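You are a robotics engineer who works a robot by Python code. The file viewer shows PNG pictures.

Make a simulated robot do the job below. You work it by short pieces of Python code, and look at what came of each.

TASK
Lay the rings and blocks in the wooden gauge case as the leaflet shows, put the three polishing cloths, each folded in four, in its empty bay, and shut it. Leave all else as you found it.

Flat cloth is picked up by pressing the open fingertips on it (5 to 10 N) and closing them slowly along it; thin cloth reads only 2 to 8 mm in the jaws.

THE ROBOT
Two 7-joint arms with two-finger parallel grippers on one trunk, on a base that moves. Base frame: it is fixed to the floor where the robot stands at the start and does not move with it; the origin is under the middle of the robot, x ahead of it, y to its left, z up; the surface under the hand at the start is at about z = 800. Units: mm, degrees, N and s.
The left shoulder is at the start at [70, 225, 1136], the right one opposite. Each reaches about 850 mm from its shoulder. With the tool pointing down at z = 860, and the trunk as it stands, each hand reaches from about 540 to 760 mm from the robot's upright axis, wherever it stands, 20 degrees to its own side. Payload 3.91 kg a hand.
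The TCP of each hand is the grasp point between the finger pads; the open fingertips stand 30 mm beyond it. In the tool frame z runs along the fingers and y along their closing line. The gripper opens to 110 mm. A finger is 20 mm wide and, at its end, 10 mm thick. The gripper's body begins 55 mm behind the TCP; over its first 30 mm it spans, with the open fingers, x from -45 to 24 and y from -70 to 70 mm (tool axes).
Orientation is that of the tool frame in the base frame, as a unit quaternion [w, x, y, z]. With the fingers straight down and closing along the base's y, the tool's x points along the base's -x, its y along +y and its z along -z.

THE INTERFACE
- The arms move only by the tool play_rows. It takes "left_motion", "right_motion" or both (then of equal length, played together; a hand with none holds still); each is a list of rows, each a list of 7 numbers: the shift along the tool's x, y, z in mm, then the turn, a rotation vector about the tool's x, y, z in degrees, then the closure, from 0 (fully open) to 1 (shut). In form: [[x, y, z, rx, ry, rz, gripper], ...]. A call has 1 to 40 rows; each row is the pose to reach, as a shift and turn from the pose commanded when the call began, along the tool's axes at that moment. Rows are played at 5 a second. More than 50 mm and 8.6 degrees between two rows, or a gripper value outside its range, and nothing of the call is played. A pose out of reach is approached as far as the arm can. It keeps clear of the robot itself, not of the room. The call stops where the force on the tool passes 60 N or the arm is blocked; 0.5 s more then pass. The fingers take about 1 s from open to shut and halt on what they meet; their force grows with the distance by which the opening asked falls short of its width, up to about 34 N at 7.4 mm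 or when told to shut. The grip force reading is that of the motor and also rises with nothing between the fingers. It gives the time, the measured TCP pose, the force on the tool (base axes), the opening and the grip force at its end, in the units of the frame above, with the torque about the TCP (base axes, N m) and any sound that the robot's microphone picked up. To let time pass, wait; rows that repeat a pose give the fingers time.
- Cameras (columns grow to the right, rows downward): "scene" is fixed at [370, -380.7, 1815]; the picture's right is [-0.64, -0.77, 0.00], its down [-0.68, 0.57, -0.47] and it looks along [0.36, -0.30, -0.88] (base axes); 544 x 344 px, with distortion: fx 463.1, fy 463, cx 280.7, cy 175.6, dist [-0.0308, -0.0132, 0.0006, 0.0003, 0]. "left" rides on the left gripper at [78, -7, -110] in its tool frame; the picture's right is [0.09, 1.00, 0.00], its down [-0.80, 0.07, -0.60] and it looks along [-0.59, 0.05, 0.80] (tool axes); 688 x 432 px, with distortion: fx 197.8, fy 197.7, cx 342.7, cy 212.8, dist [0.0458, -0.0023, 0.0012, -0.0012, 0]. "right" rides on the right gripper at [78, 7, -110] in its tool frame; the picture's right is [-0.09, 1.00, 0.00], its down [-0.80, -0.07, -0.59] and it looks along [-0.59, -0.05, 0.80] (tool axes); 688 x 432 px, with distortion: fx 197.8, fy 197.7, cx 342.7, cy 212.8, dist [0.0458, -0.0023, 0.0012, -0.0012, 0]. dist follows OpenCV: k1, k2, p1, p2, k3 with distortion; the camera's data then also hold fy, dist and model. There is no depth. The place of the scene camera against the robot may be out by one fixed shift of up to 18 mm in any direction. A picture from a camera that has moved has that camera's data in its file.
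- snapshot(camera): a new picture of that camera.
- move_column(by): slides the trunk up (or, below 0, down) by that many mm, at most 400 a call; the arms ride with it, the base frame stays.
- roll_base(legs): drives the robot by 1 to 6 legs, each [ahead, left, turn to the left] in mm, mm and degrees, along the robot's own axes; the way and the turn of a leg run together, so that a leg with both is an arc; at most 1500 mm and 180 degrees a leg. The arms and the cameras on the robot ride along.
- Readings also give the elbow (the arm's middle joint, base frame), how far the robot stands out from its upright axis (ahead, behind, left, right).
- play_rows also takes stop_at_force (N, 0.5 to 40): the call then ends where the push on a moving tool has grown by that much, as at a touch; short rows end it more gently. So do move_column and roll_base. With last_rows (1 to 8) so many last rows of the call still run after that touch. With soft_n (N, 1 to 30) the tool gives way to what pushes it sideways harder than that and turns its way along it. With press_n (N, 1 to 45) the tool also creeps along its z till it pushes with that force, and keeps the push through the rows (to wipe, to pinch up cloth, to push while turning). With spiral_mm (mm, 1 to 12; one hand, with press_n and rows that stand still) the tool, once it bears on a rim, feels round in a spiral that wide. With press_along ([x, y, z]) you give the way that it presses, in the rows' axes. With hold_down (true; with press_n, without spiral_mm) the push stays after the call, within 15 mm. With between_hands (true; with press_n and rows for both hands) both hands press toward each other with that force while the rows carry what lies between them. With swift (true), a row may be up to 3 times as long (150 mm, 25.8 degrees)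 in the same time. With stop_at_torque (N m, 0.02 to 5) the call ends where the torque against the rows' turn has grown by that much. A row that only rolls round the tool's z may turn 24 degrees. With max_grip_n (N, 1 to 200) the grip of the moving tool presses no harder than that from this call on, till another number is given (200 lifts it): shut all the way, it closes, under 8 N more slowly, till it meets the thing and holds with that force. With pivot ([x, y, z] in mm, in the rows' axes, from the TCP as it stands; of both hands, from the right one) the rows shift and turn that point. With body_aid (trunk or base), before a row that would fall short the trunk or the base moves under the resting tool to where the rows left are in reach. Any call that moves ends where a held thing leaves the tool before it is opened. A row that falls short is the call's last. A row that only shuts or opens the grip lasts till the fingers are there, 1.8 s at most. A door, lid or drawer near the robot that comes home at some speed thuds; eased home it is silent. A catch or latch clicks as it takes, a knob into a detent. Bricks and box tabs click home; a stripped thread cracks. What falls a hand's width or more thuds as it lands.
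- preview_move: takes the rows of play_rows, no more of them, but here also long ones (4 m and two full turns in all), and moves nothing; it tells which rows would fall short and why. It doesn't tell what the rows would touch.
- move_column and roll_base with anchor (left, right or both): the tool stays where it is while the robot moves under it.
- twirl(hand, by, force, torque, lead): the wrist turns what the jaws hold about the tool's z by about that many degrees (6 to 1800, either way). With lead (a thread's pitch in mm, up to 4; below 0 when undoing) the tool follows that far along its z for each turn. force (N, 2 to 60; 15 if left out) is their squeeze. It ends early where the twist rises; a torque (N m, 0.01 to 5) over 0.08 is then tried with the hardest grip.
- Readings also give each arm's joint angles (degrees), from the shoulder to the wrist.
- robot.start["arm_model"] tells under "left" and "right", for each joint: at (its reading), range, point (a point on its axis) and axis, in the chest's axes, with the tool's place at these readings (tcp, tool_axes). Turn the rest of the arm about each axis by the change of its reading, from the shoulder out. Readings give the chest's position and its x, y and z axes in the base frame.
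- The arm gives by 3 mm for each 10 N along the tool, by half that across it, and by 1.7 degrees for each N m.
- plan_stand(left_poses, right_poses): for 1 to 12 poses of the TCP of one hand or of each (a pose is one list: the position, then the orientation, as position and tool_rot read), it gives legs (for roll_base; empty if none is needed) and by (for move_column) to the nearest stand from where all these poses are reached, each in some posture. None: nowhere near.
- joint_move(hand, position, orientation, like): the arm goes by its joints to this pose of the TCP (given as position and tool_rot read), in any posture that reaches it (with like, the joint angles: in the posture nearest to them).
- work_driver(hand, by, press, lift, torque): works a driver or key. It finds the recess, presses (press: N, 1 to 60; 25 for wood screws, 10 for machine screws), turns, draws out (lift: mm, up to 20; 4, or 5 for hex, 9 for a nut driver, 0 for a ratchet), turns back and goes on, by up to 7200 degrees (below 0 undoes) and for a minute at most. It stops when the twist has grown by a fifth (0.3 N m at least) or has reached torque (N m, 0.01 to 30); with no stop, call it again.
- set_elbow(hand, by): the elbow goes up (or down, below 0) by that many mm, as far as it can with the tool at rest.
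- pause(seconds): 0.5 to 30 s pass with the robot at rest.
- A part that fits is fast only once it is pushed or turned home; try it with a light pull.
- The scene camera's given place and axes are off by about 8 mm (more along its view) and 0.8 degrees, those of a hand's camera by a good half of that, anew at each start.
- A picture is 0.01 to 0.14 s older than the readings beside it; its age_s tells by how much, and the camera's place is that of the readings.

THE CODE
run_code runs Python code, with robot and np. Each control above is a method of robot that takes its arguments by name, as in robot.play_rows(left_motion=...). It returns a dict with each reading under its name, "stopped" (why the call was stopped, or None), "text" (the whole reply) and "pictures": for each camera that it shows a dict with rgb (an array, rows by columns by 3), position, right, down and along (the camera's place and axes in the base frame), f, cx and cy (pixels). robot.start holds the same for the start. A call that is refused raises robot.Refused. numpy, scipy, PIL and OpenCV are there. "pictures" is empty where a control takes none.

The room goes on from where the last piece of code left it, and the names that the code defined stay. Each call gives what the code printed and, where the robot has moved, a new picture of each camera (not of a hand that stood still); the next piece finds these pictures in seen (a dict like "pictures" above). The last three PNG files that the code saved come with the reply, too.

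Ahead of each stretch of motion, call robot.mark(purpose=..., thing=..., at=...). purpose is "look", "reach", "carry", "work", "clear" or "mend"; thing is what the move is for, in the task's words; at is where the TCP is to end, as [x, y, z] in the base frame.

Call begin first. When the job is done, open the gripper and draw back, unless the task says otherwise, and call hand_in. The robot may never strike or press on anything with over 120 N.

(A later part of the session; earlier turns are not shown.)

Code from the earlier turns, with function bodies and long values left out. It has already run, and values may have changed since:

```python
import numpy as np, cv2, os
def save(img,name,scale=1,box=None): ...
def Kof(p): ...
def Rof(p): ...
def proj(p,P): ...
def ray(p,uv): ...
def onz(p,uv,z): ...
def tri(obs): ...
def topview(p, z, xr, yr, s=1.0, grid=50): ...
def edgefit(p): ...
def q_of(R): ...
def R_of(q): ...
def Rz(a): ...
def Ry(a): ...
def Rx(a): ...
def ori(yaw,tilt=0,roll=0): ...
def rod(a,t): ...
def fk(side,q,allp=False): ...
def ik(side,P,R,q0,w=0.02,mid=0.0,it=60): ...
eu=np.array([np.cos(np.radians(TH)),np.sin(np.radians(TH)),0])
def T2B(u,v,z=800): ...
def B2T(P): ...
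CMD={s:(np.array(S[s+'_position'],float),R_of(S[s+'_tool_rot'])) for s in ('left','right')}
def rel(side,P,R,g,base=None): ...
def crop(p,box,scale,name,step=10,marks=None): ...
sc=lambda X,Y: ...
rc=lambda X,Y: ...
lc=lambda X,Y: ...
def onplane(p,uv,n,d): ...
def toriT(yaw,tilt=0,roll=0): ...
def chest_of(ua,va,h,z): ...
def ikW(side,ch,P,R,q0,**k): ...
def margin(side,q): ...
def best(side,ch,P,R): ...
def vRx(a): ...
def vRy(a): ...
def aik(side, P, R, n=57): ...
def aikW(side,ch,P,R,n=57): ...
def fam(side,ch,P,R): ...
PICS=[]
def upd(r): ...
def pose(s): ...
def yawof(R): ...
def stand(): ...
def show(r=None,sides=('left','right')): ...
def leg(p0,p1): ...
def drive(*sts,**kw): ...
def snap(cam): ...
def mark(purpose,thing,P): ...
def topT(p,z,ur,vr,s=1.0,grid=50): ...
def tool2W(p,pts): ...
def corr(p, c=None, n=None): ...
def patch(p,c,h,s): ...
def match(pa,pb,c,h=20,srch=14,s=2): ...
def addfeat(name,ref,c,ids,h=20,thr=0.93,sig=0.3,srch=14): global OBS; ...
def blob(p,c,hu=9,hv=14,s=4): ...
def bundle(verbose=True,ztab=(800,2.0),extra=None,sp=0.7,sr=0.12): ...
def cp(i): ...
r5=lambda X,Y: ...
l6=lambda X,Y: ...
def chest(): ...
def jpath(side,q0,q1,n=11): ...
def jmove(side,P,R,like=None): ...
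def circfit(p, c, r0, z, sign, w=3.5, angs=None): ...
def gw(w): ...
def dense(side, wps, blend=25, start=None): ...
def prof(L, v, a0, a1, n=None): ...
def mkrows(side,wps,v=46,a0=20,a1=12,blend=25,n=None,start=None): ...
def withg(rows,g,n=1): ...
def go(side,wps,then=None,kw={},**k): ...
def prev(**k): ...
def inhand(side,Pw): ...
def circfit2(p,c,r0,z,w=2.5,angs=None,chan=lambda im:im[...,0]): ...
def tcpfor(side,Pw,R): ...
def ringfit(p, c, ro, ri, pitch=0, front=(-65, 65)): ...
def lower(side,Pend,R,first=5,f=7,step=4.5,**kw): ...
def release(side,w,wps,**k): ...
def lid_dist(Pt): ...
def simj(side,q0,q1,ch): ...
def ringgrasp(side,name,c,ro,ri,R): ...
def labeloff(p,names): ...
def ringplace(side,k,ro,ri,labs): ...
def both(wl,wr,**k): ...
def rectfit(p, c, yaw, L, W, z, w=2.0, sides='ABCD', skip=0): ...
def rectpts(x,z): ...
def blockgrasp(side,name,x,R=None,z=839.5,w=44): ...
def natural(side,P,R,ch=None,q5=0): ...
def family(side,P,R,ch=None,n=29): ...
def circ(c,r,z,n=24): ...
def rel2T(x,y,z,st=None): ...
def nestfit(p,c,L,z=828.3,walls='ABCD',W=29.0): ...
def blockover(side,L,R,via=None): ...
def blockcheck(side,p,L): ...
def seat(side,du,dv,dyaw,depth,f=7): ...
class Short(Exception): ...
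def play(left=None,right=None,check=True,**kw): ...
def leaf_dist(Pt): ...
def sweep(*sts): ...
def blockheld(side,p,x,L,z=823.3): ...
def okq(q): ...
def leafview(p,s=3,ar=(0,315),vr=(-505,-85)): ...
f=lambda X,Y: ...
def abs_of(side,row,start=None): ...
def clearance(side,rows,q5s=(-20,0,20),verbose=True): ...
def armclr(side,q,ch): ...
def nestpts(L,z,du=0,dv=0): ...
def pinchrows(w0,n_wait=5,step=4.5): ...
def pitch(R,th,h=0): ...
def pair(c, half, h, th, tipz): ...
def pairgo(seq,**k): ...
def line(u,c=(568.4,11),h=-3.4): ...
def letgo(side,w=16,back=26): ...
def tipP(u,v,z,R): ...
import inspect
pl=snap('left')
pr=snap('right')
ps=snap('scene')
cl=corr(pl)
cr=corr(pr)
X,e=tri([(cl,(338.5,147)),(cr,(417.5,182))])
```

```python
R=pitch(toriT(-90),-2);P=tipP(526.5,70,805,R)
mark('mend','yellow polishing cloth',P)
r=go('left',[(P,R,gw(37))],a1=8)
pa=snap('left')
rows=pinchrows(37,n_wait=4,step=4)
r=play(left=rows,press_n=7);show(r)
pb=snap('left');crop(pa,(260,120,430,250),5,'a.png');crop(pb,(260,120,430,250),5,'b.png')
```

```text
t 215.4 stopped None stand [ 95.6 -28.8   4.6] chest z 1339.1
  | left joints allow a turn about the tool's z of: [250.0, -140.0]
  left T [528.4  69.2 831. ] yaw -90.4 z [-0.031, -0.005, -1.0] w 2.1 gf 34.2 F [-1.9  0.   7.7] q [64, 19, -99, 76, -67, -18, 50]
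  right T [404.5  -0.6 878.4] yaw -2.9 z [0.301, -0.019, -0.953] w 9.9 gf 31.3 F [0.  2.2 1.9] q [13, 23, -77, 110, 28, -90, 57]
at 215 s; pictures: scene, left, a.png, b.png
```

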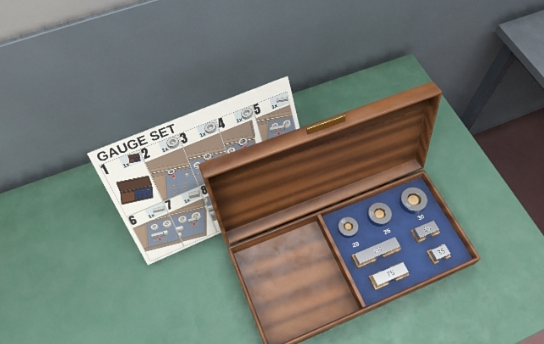

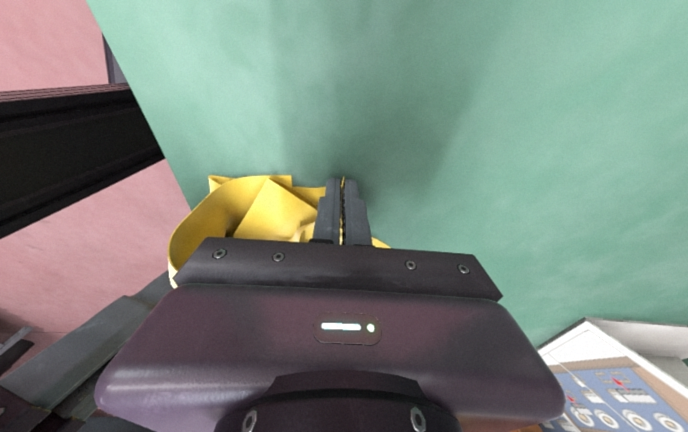

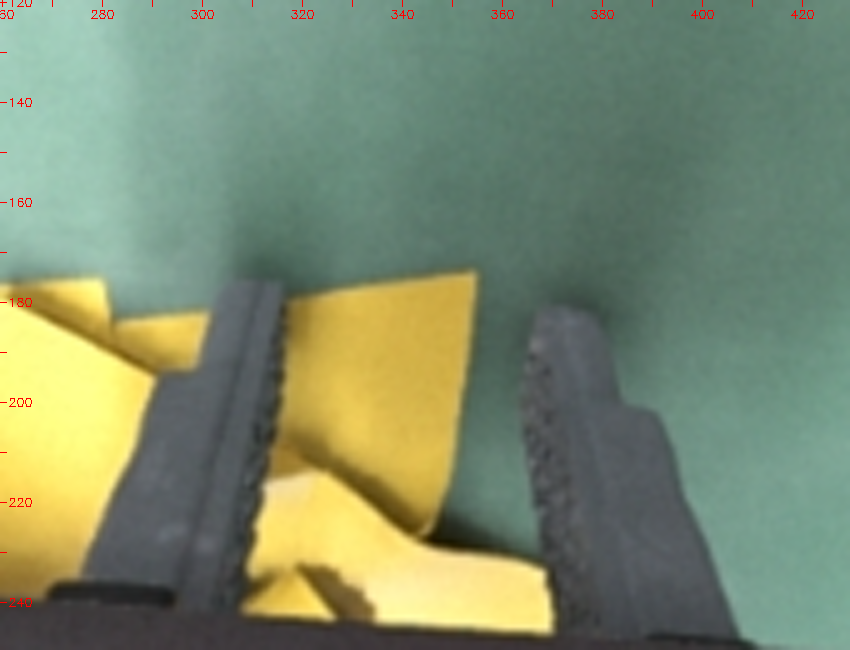

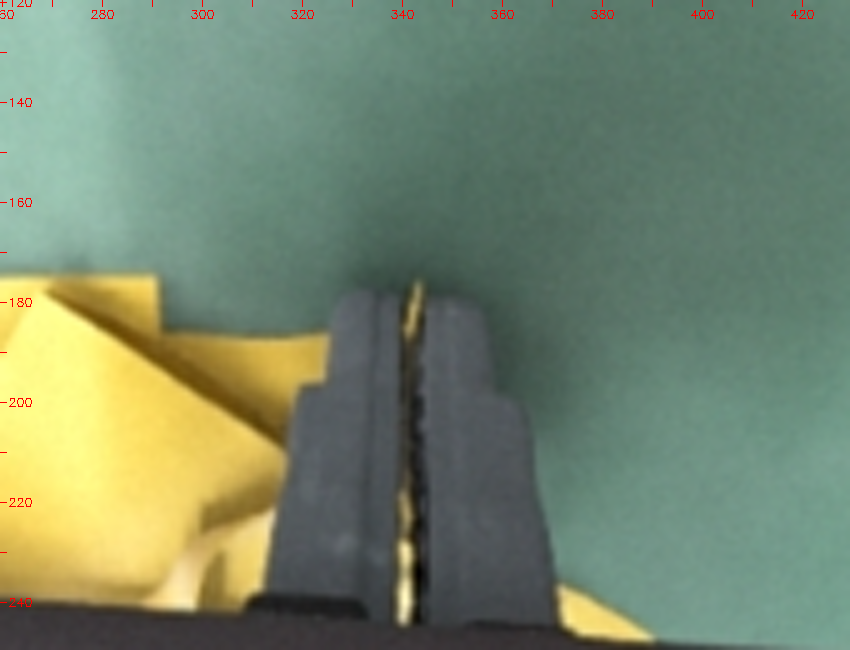

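```python
def LR(ul,vl,zl,pl_,ur,vr,zr,pr_,yl=-90,yr=-3):
    Rl=pitch(toriT(yl),pl_);Rr=pitch(toriT(yr),pr_)
    return (tipP(ul,vl,zl,Rl),Rl,1),(tipP(ur,vr,zr,Rr),Rr,1)
for uu,pp in ((500,45),(520,55),(480,60)):
    W=[LR(525,100,900,15,450,-40,900,25),LR(uu,135,1085,pp,uu,-70,1085,pp)]
    a,b=both([w[0] for w in W],[w[1] for w in W]);print(uu,pp,len(a));prev(left=a,right=b)
```

```text
500 45 9
left hand would fall short: row 9 (row 9: joint 4, 5 at its end (1 is at the shoulder); short by 6.0 mm and 1.0 degrees; the last pose is in reach with the trunk moved by 50.0 mm; with body_aid the robot looks for a place from which the rows are in reach)
520 55 10
every row is in reach
480 60 11
left hand would fall short: row 9, 10, 11 (row 9: joint 4, 5 at its end (1 is at the shoulder); short by 6.0 mm and 1.0 degrees; the last pose is in reach with the trunk moved by 50.0 mm; with body_aid the robot looks for a place from which the rows are in reach)
at 215 s; pictures: scene
```

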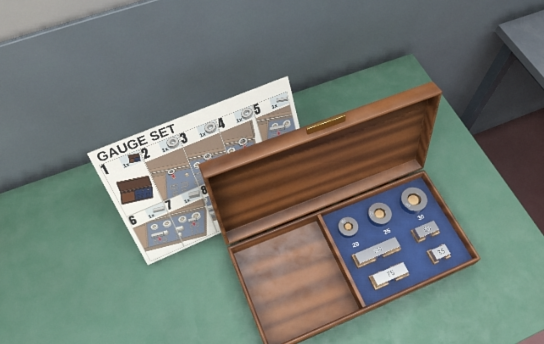

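```python
W=[LR(525,100,900,15,460,-40,900,25),LR(520,135,1085,55,520,-68,1085,55)]
mark('mend','yellow polishing cloth',W[-1][0][0])
a,b=both([w[0] for w in W],[w[1] for w in W],v=36)
r=play(left=a,right=b);show(r)
pl=snap('left');pr=snap('right');save(pl,'l.png',2);save(pr,'r.png',2)
```

```text
t 219.1 stopped None stand [ 95.6 -28.7   4.6] chest z 1339.0
  | left joints allow a turn about the tool's z of: [310.0, -50.0]
  | right joints allow a turn about the tool's z of: [90.0, -70.0]
  left T [ 494.4  134.6 1099.8] yaw -90.4 z [0.819, 0.004, -0.574] w 2.1 gf 34.2 F [-2.8  1.9 -0.5] q [112, 23, -128, 143, -84, -60, 124]
  right T [ 495.4  -68.4 1103. ] yaw -1.6 z [0.82, 0.003, -0.572] w 9.9 gf 32.0 F [-1.6  1.9  0.4] q [67, 42, -105, 141, 13, -100, 94]
at 220 s; pictures: scene, right, left, l.png, r.png
```

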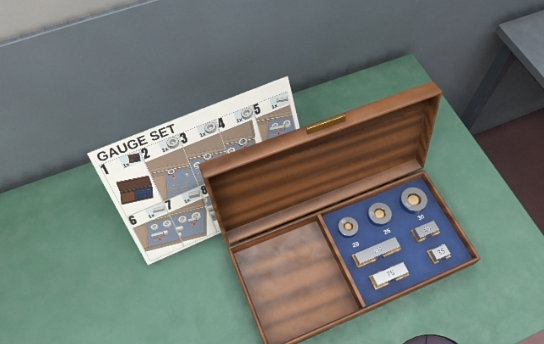

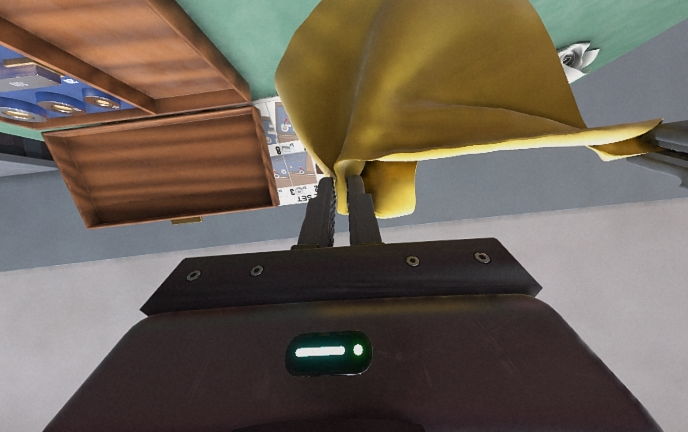

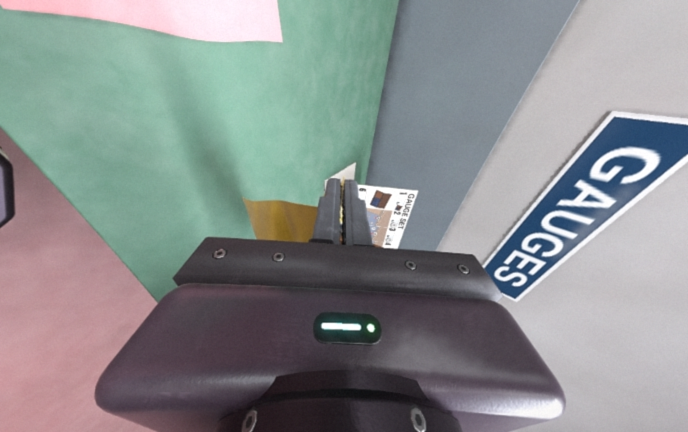

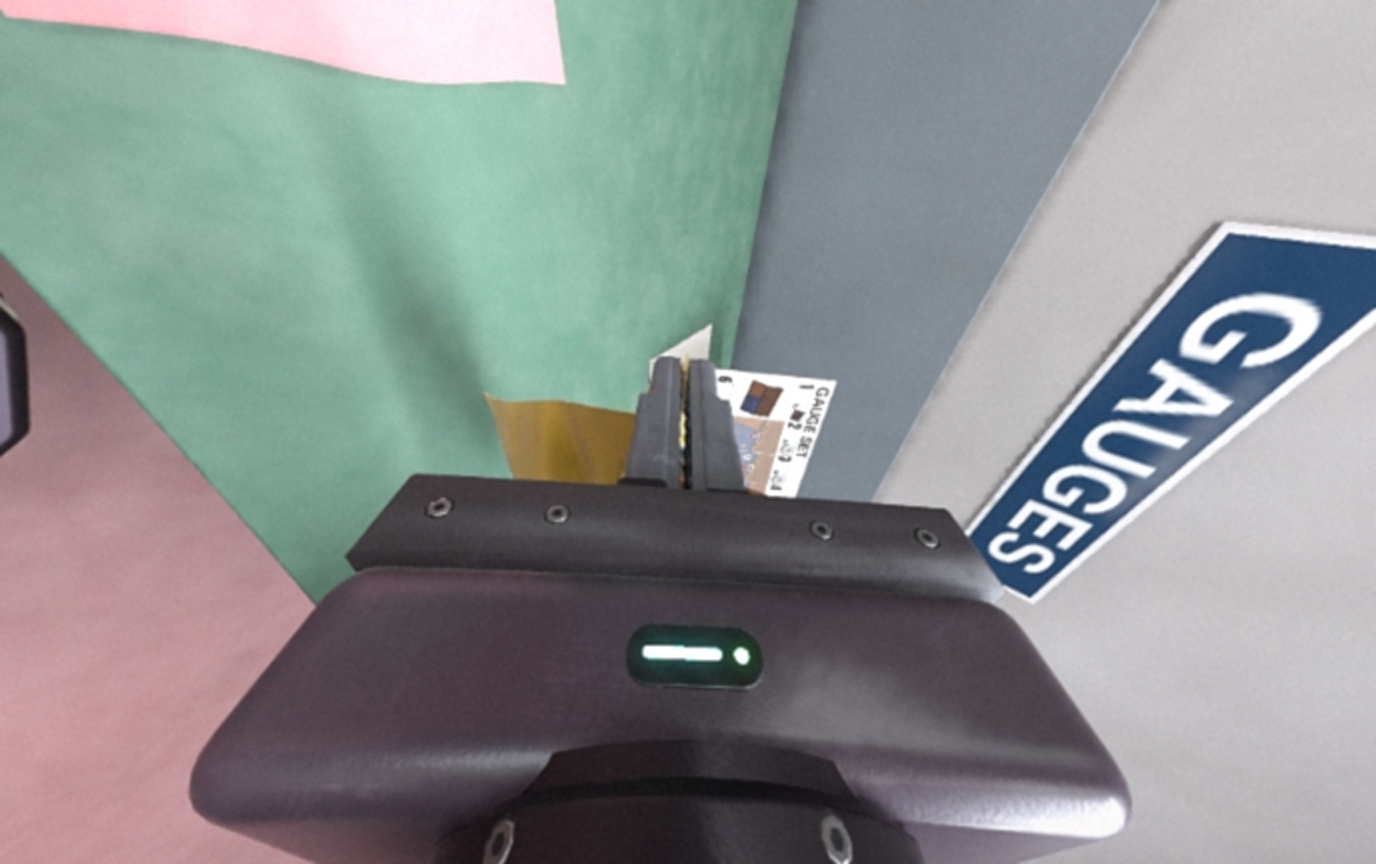

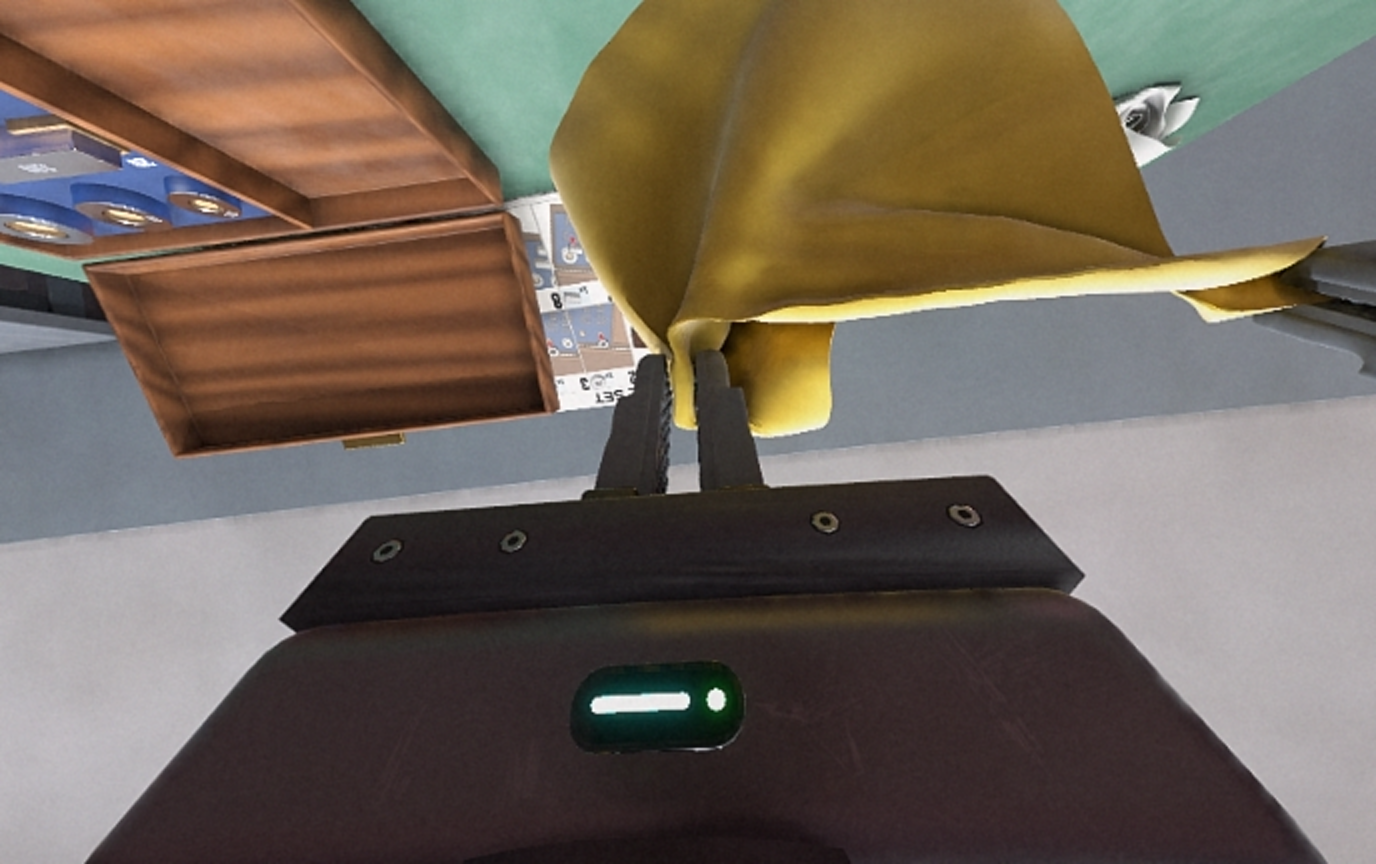

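```python
cl=corr(pl);cr=corr(pr)
def onu(p,uv,u):
    d=ray(p,uv)[0];o=p['position'];t=(u-o@eu)/(d@eu);return B2T(o+t*d)
print('left cam',B2T(cl['position']),'right cam',B2T(cr['position']))
for u in (480,500,520,540,560): print(u,onu(cl,(243,197),u),onu(cl,(256,237),u),onu(cl,(317,206),u))
print()
for uv in [(276,75),(320,0),(533,0),(585,128),(603,160),(662,119)]: print(uv,onu(cr,uv,520))
crop(pl,(225,170,345,250),7,'a.png');crop(pr,(520,80,688,200),5,'b.png')
```

```text
left cam [ 398.6  216.6 1159. ] right cam [ 366.7  -57.1 1102.1]
480 [ 480.   110.9 1003.5] [ 480.    64.6 1010. ] [ 480.   142.2 1090.8]
500 [500.   84.9 965.3] [500.   27.2 973.4] [ 500.  124. 1074.]
520 [520.   58.9 927. ] [520.  -10.2 936.8] [ 520.   105.7 1057.2]
540 [540.   32.9 888.8] [540.  -47.5 900.2] [ 540.    87.4 1040.5]
560 [560.    7.  850.6] [560.  -84.9 863.6] [ 560.    69.1 1023.7]

(276, 75) [ 520.  -106.7  995. ]
(320, 0) [520.  -66.5 949.3]
(533, 0) [520.   73.8 979.9]
(585, 128) [ 520.    99.5 1067.8]
(603, 160) [ 520.   108.1 1090.6]
(662, 119) [ 520.   140.6 1069.7]
at 220 s; pictures: a.png, b.png
```

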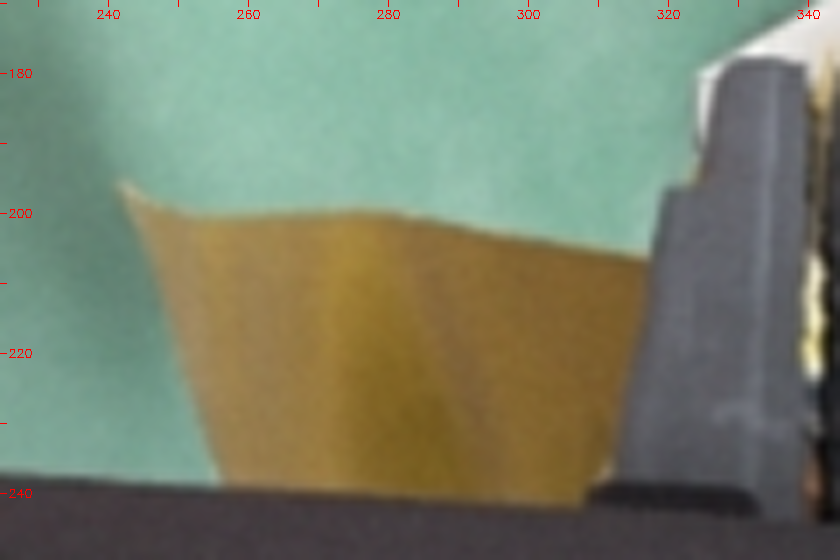

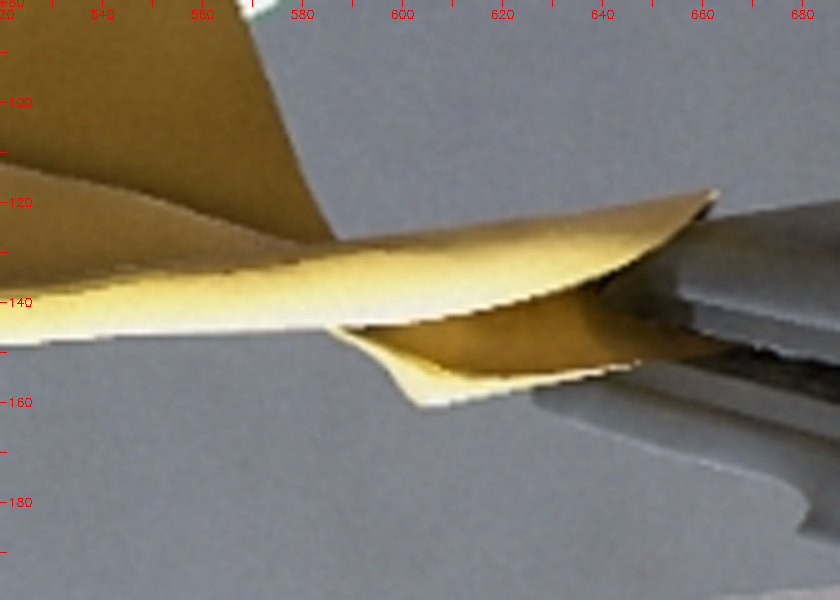

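```python
W=[LR(520,140,1030,47,520,-63,1030,47),LR(600,148,940,37,600,-55,942,37),LR(685,152,860,29,685,-50,866,29),LR(745,152,822,25,745,-50,830,25)]
mark('mend','yellow polishing cloth',W[-1][0][0])
a,b=both([w[0] for w in W],[w[1] for w in W],v=32)
r=play(left=a,right=b);show(r)
pl=snap('left');pr=snap('right');save(pl,'l.png',2);save(pr,'r.png',2)
```

```text
t 223.1 stopped None stand [ 95.6 -28.8   4.6] chest z 1338.9
  | left joints allow a turn about the tool's z of: [230.0, -270.0]
  | right joints allow a turn about the tool's z of: [50.0, -340.0]
  left T [732.1 152.5 847.9] yaw -89.9 z [0.425, -0.001, -0.905] w 2.1 gf 34.0 F [-1.6 -0.1 -0.3] q [76, 15, -121, 56, -35, -10, 42]
  right T [732.6 -48.6 856.4] yaw -2.9 z [0.427, -0.003, -0.904] w 9.9 gf 31.8 F [-1.2  1.6  2.6] q [28, 0, -31, 61, 1, -64, 37]
at 223 s; pictures: scene, right, left, l.png, r.png
```

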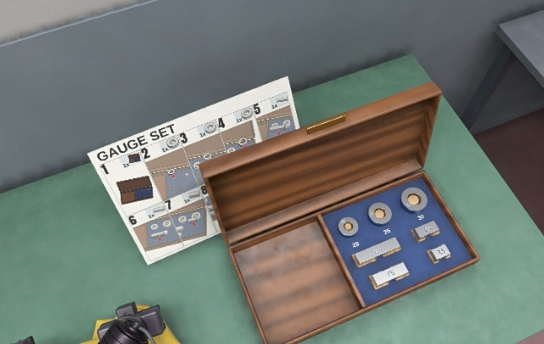

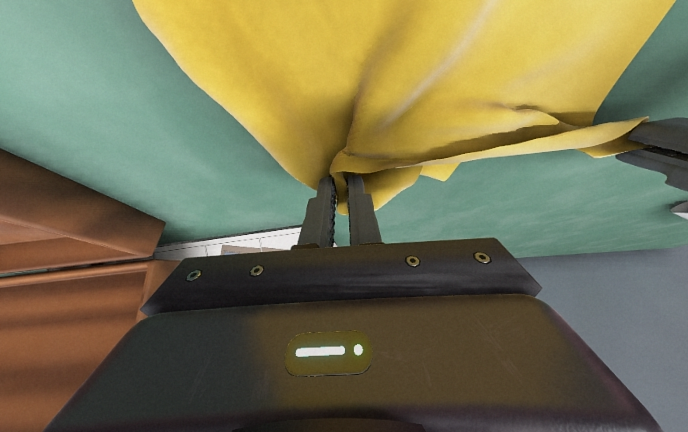

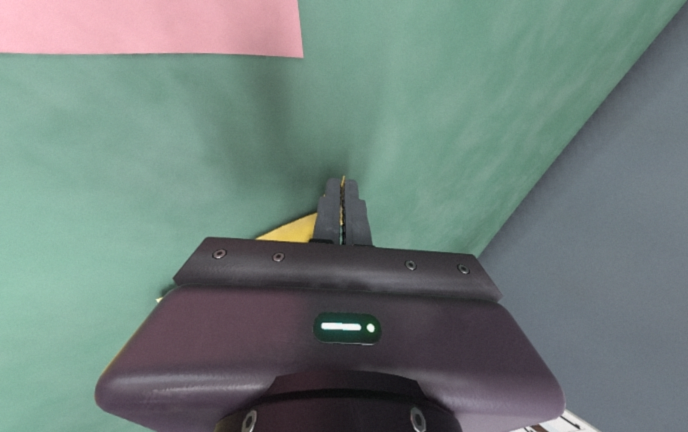

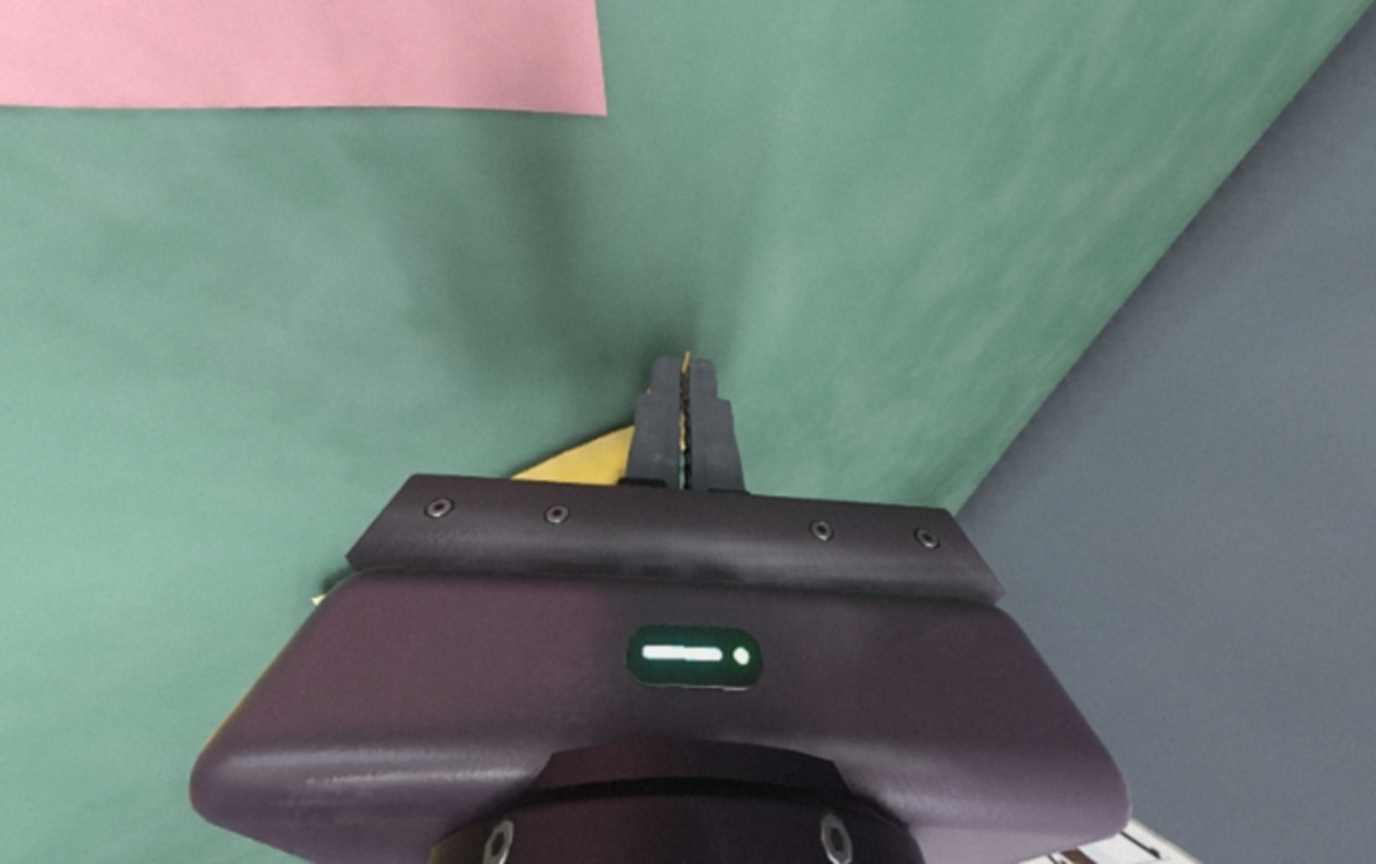

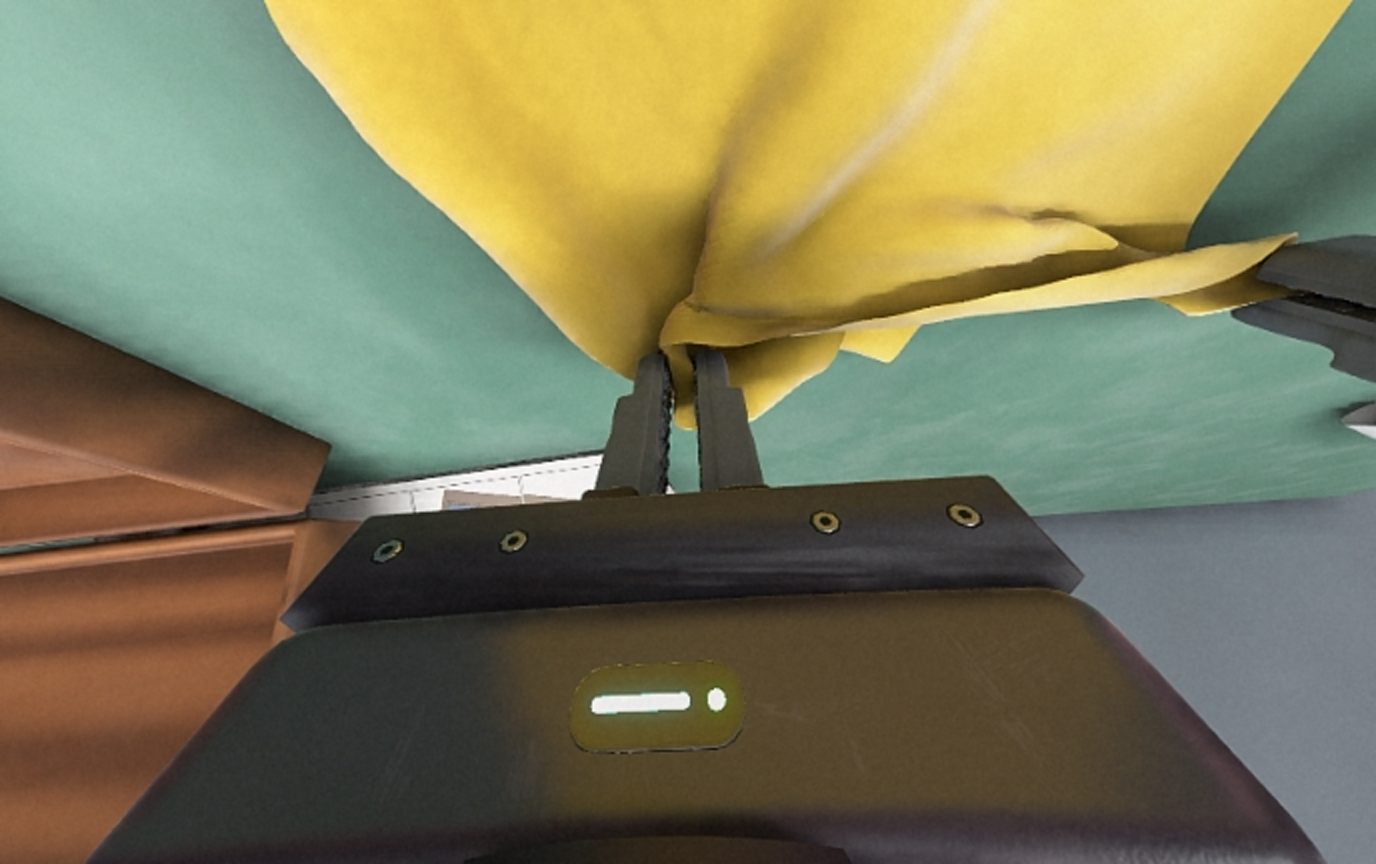

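```python
cl=corr(pl);cr=corr(pr)
print([np.round(B2T(onz(cl,uv,z))).tolist() for uv in [(157,300),(256,239),(316,214)] for z in (801,815)])
print([np.round(B2T(onz(cr,uv,801))).tolist() for uv in [(675,0),(595,115),(133,0),(445,181)]])
R1=pitch(toriT(28),8);P1=tipP(545,0,905,R1)
mark('mend','yellow polishing cloth',P1)
P,R=CMD['right']
r=release('right',37,[(P-45*R[:,2]+[0,0,10],R,gw(37)),(P1,R1,gw(37))]);show(r)
pr=snap('right');save(pr,'r.png',2);save(topT(corr(pr),801,(400,800),(-200,200),2.2,50),'t.png')
```

```text
[[593.0, 57.0, 801.0], [601.0, 74.0, 815.0], [674.0, 100.0, 801.0], [675.0, 113.0, 815.0], [731.0, 115.0, 801.0], [726.0, 127.0, 815.0]]
[[680.0, 109.0, 801.0], [739.0, 132.0, 801.0], [645.0, -115.0, 801.0], [796.0, 53.0, 801.0]]
t 226.0 stopped None stand [ 95.6 -28.8   4.6] chest z 1339.4
  | right joints allow a turn about the tool's z of: [210.0, 0.0]
  left T [732.6 153.  848.2] yaw -89.9 z [0.425, -0.001, -0.905] w 2.1 gf 33.8 F [-2.1  0.4 -0.8] q [76, 15, -121, 55, -35, -10, 42]
  right T [540.5  -0.7 936.7] yaw 28.2 z [0.138, 0.002, -0.99] w 36.9 gf 0.0 F [0.5 0.5 1.2] q [7, -3, -29, 99, -21, -100, 26]
at 226 s; pictures: scene, right, r.png, t.png
```

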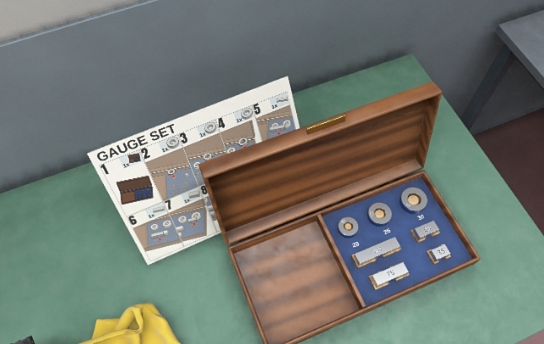

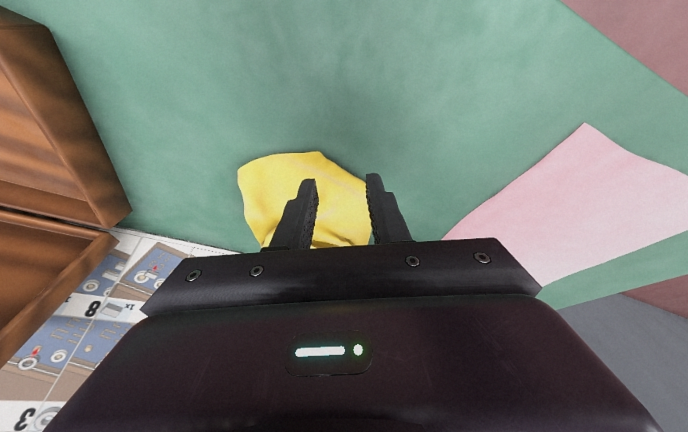

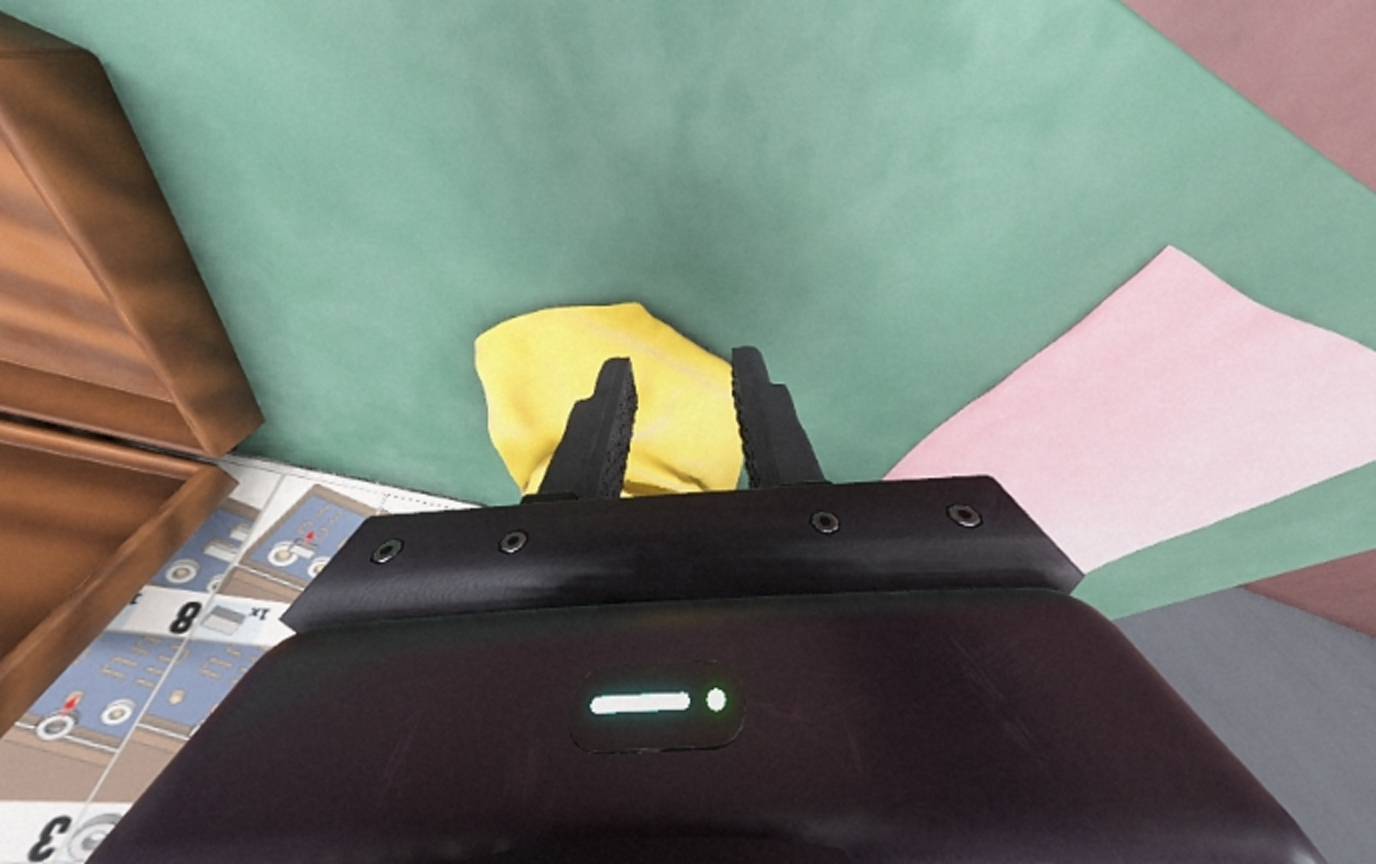

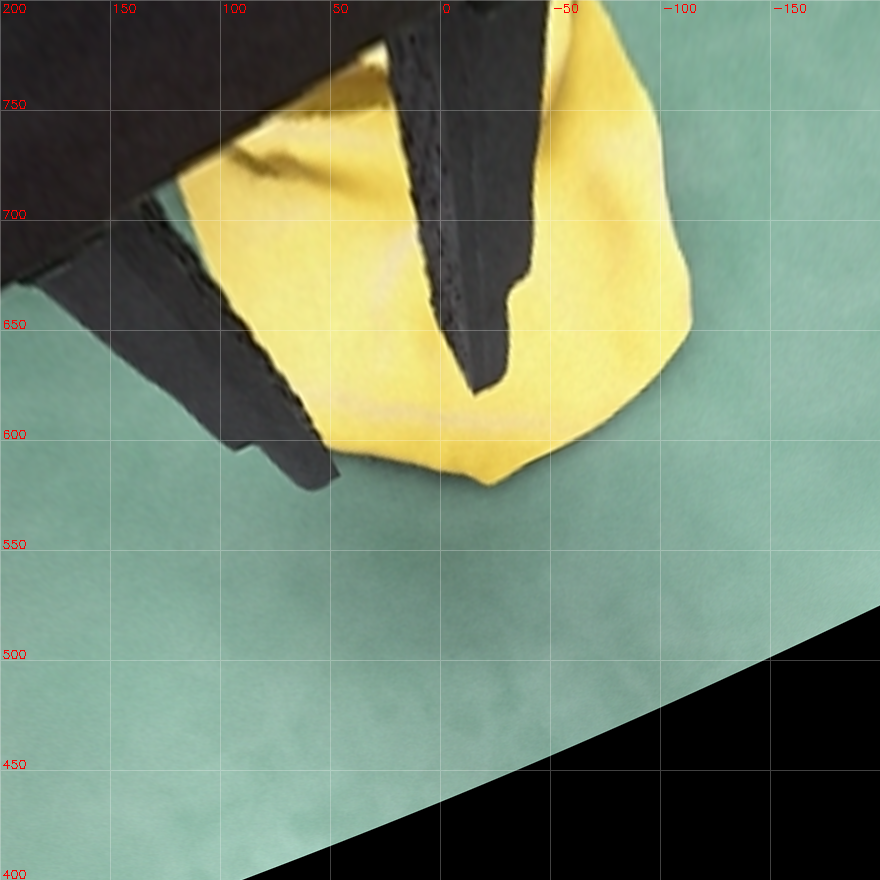

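```python
ps=snap('scene');pl=snap('left')
crop(ps,(0,280,200,344),6,'a.png');crop(pr,(220,135,400,255),6,'b.png');crop(pl,(120,160,360,340),4,'c.png')
```

```text
at 226 s; pictures: a.png, b.png, c.png
```

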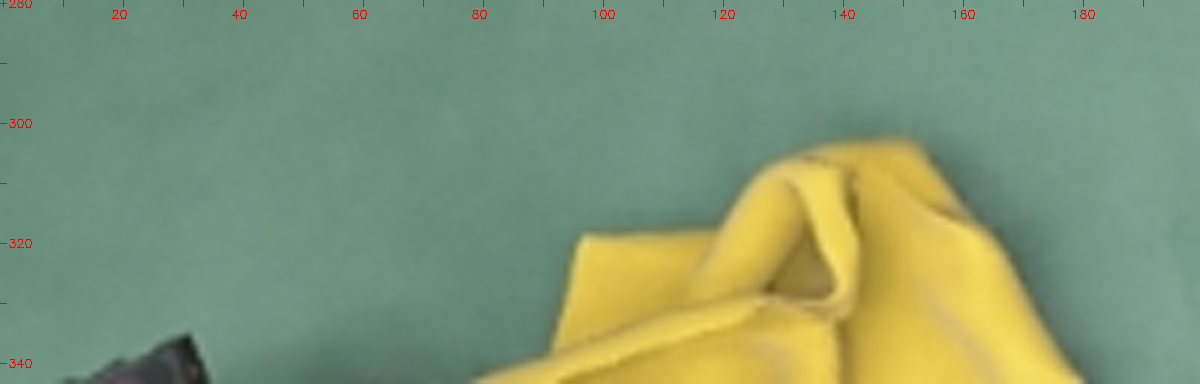

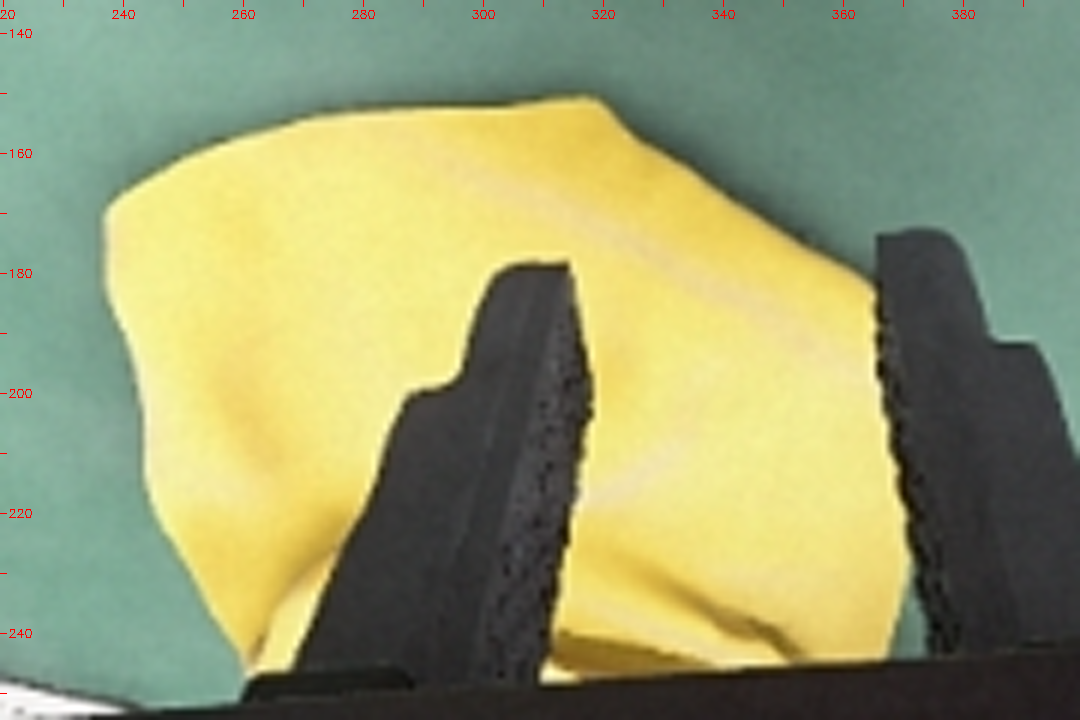

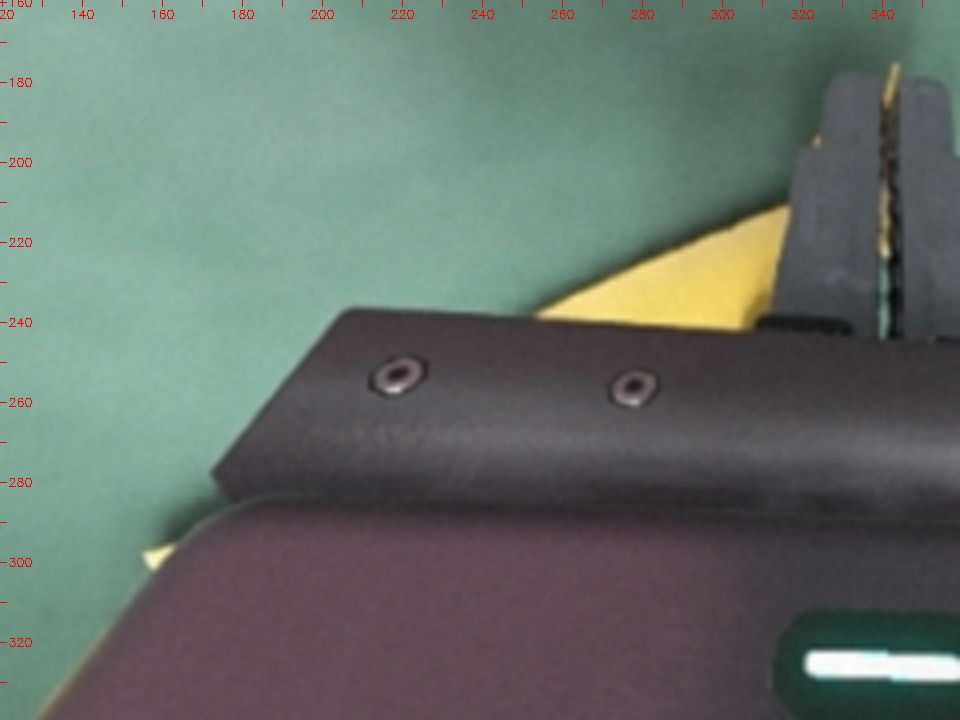

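```python
cs=corr(ps)
for uv in [(96.5,318.7),(119,318),(91,339),(80,343),(126,329),(130,306),(150,303),(178,343)]: print(uv,np.round(B2T(onz(cs,uv,801))),np.round(B2T(onz(cs,uv,825))))
save(topT(cs,801,(650,900),(-130,200),3,20),'t.png')
for p in PICS[-8:]: print(p['id'],p['cam'],p['t'])
```

```text
(96.5, 318.7) [782.  45. 801.] [774.  38. 825.]
(119, 318) [765.  -0. 801.] [758.  -6. 825.]
(91, 339) [745.  65. 801.] [739.  58. 825.]
(80, 343) [746.  88. 801.] [739.  80. 825.]
(126, 329) [737.  -8. 801.] [731. -14. 825.]
(130, 306) [781. -28. 801.] [773. -34. 825.]
(150, 303) [771. -70. 801.] [763. -74. 825.]
(178, 343) [ 668. -102.  801.] [ 664. -105.  825.]
81 left 215.4
82 left 219.1
83 right 219.1
84 left 223.1
85 right 223.1
86 right 226.0
87 scene 226.0
88 left 226.0
at 226 s; pictures: t.png
```

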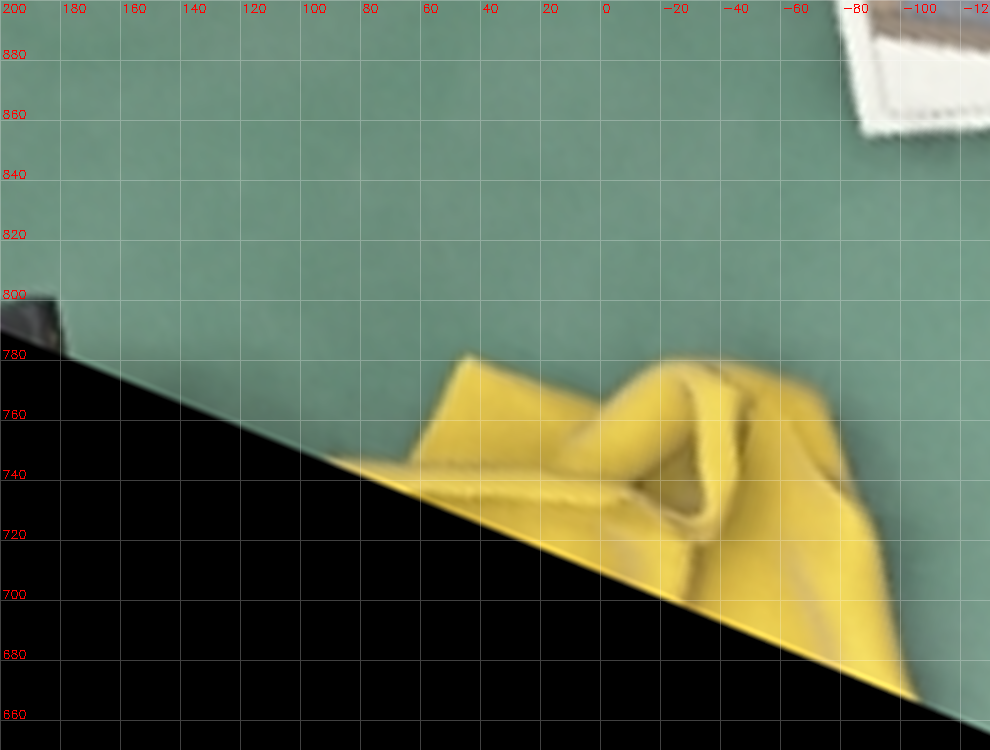

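```python
X,e=tri([(cs,(96.5,318.7)),(corr(PICS[85]),(445,181))]);print(B2T(X),e)
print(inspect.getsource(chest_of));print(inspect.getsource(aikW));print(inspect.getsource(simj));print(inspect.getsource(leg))
print(robot.start['arm_model']['right'].keys() if isinstance(robot.start['arm_model']['right'],dict) else '')
print([j['range'] for j in robot.start['arm_model']['right']['joints']])
print([j['range'] for j in robot.start['arm_model']['left']['joints']])
for st in [(215,20,0),(230,40,5),(250,60,0)]:
    ch=chest_of(*st,1339)
    R=pitch(toriT(111),-2,21);P=tipP(772,42,801,R)
    q=natural('right',P,R,ch);ql=natural('left',*CMD['left'],ch)
    print(st,None if q is None else np.round(q),None if ql is None else np.round(ql))
```

```text
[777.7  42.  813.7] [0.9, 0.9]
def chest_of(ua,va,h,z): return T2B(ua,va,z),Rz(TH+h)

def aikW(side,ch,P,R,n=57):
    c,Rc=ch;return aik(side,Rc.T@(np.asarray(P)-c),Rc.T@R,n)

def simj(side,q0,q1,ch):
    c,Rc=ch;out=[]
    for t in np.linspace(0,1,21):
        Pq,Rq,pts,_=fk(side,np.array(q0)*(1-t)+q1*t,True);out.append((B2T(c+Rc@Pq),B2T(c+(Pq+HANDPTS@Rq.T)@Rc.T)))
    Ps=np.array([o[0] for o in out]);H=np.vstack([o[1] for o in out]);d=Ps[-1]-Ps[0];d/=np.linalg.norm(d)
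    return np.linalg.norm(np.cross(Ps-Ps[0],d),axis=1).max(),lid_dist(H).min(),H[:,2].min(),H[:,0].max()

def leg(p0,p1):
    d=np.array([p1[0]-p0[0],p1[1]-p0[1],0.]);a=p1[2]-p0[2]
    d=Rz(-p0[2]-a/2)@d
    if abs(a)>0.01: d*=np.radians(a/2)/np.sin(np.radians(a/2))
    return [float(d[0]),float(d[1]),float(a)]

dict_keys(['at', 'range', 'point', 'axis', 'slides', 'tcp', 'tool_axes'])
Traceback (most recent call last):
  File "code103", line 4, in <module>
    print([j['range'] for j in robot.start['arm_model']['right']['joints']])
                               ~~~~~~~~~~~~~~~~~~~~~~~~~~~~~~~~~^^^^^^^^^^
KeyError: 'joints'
at 226 s; pictures: none, as the robot has not moved
```

```python
print(robot.start['arm_model']['right']['range']);print(robot.start['arm_model']['left']['range'])
for st in [(215,20,0),(230,40,5),(250,60,0)]:
    ch=chest_of(*st,1339)
    R=pitch(toriT(111),-2,21);P=tipP(772,42,801,R)
    q=natural('right',P,R,ch);ql=natural('left',*CMD['left'],ch)
    print(st,None if q is None else np.round(q),None if ql is None else np.round(ql))
crop(PICS[85],(330,95,688,225),3.5,'a.png')
```

```text
[[-66.0, 170.0], [-23.0, 147.0], [-147.0, 147.0], [2.0, 144.0], [-84.0, 84.0], [-115.0, 115.0], [-172.0, 172.0]]
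[[-66.0, 170.0], [-23.0, 147.0], [-147.0, 147.0], [2.0, 144.0], [-84.0, 84.0], [-115.0, 115.0], [-172.0, 172.0]]
(215, 20, 0) [ 39. -15. -22.  34. -14. -77. -71.] [  4.  10. -23.  90.   0. -66. -65.]
(230, 40, 5) [ 26. -10. -18.  55.   0. -85. -86.] [  8.   9. -34.  87.   0. -67. -60.]
(250, 60, 0) [ 24. -11. -22.  57.   0. -86. -87.] [  4.  16. -36.  94.   0. -68. -51.]
at 226 s; pictures: a.png
```

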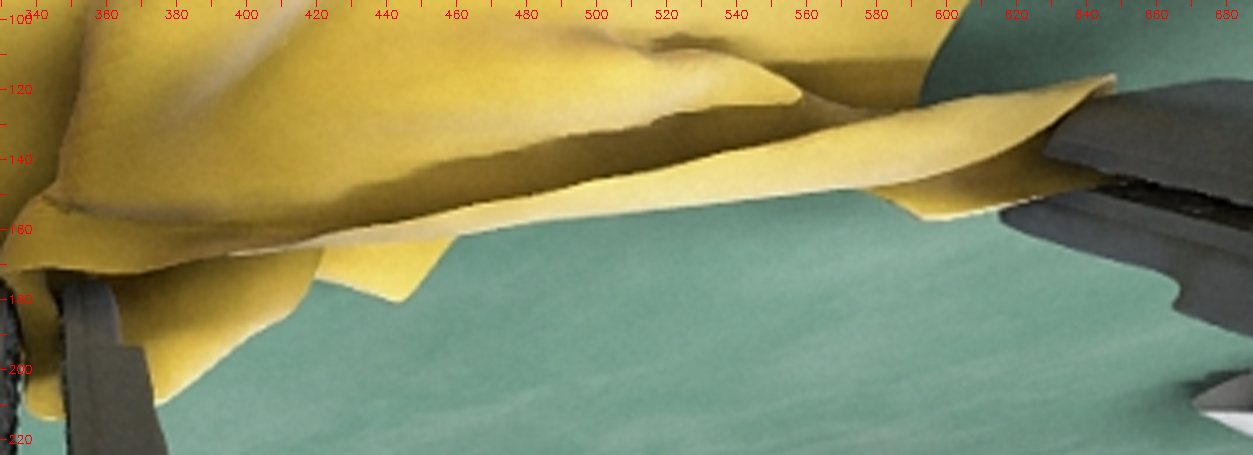

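```python
S1=(230,70,0)
def at_stand(P,R,st):
    # the pose that rides to (P,R) when the base goes to st
    u0,v0,h0=stand();T=B2T(P)-[st[0],st[1],0];T=Rz(h0-st[2])@T+[u0,v0,0]
    return T2B(*T),Rz(h0-st[2])@R
Rr=pitch(toriT(111),0);Pr=tipP(775,20,875,Rr)
Pr0,Rr0=at_stand(Pr,Rr,S1)
Rl=pitch(toriT(-90),18);Pl=tipP(712,185,824,Rl)
mark('mend','yellow polishing cloth',Pr)
a,b=both([(Pl,Rl,1)],[(Pr0,Rr0,gw(37))])
r=play(left=a,right=b);show(r)
r=drive(S1,anchor='left');show(r)
pr=snap('right');ps=snap('scene');save(pr,'r.png',2);save(topT(corr(pr),803,(620,880),(-130,200),3,20),'t.png')
```

```text
right hand would fall short: row 2, 3, 4, 5, 6, 7, 8, 9, 10, 11, 12, 13, 14 (row 2: the arm would meet the robot's body; short by 4.0 mm and 3.0 degrees; another posture of the arm reaches the last pose; with body_aid the robot looks for a place from which the rows are in reach)
Traceback (most recent call last):
  File "code105", line 11, in <module>
    r=play(left=a,right=b);show(r)
  File "code55", line 8, in play
    if 'every row' not in rr['text']: print(rr['text']);raise Short()
                                                        ^^^^^^^^^^^^^
Short
at 226 s; pictures: scene
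```

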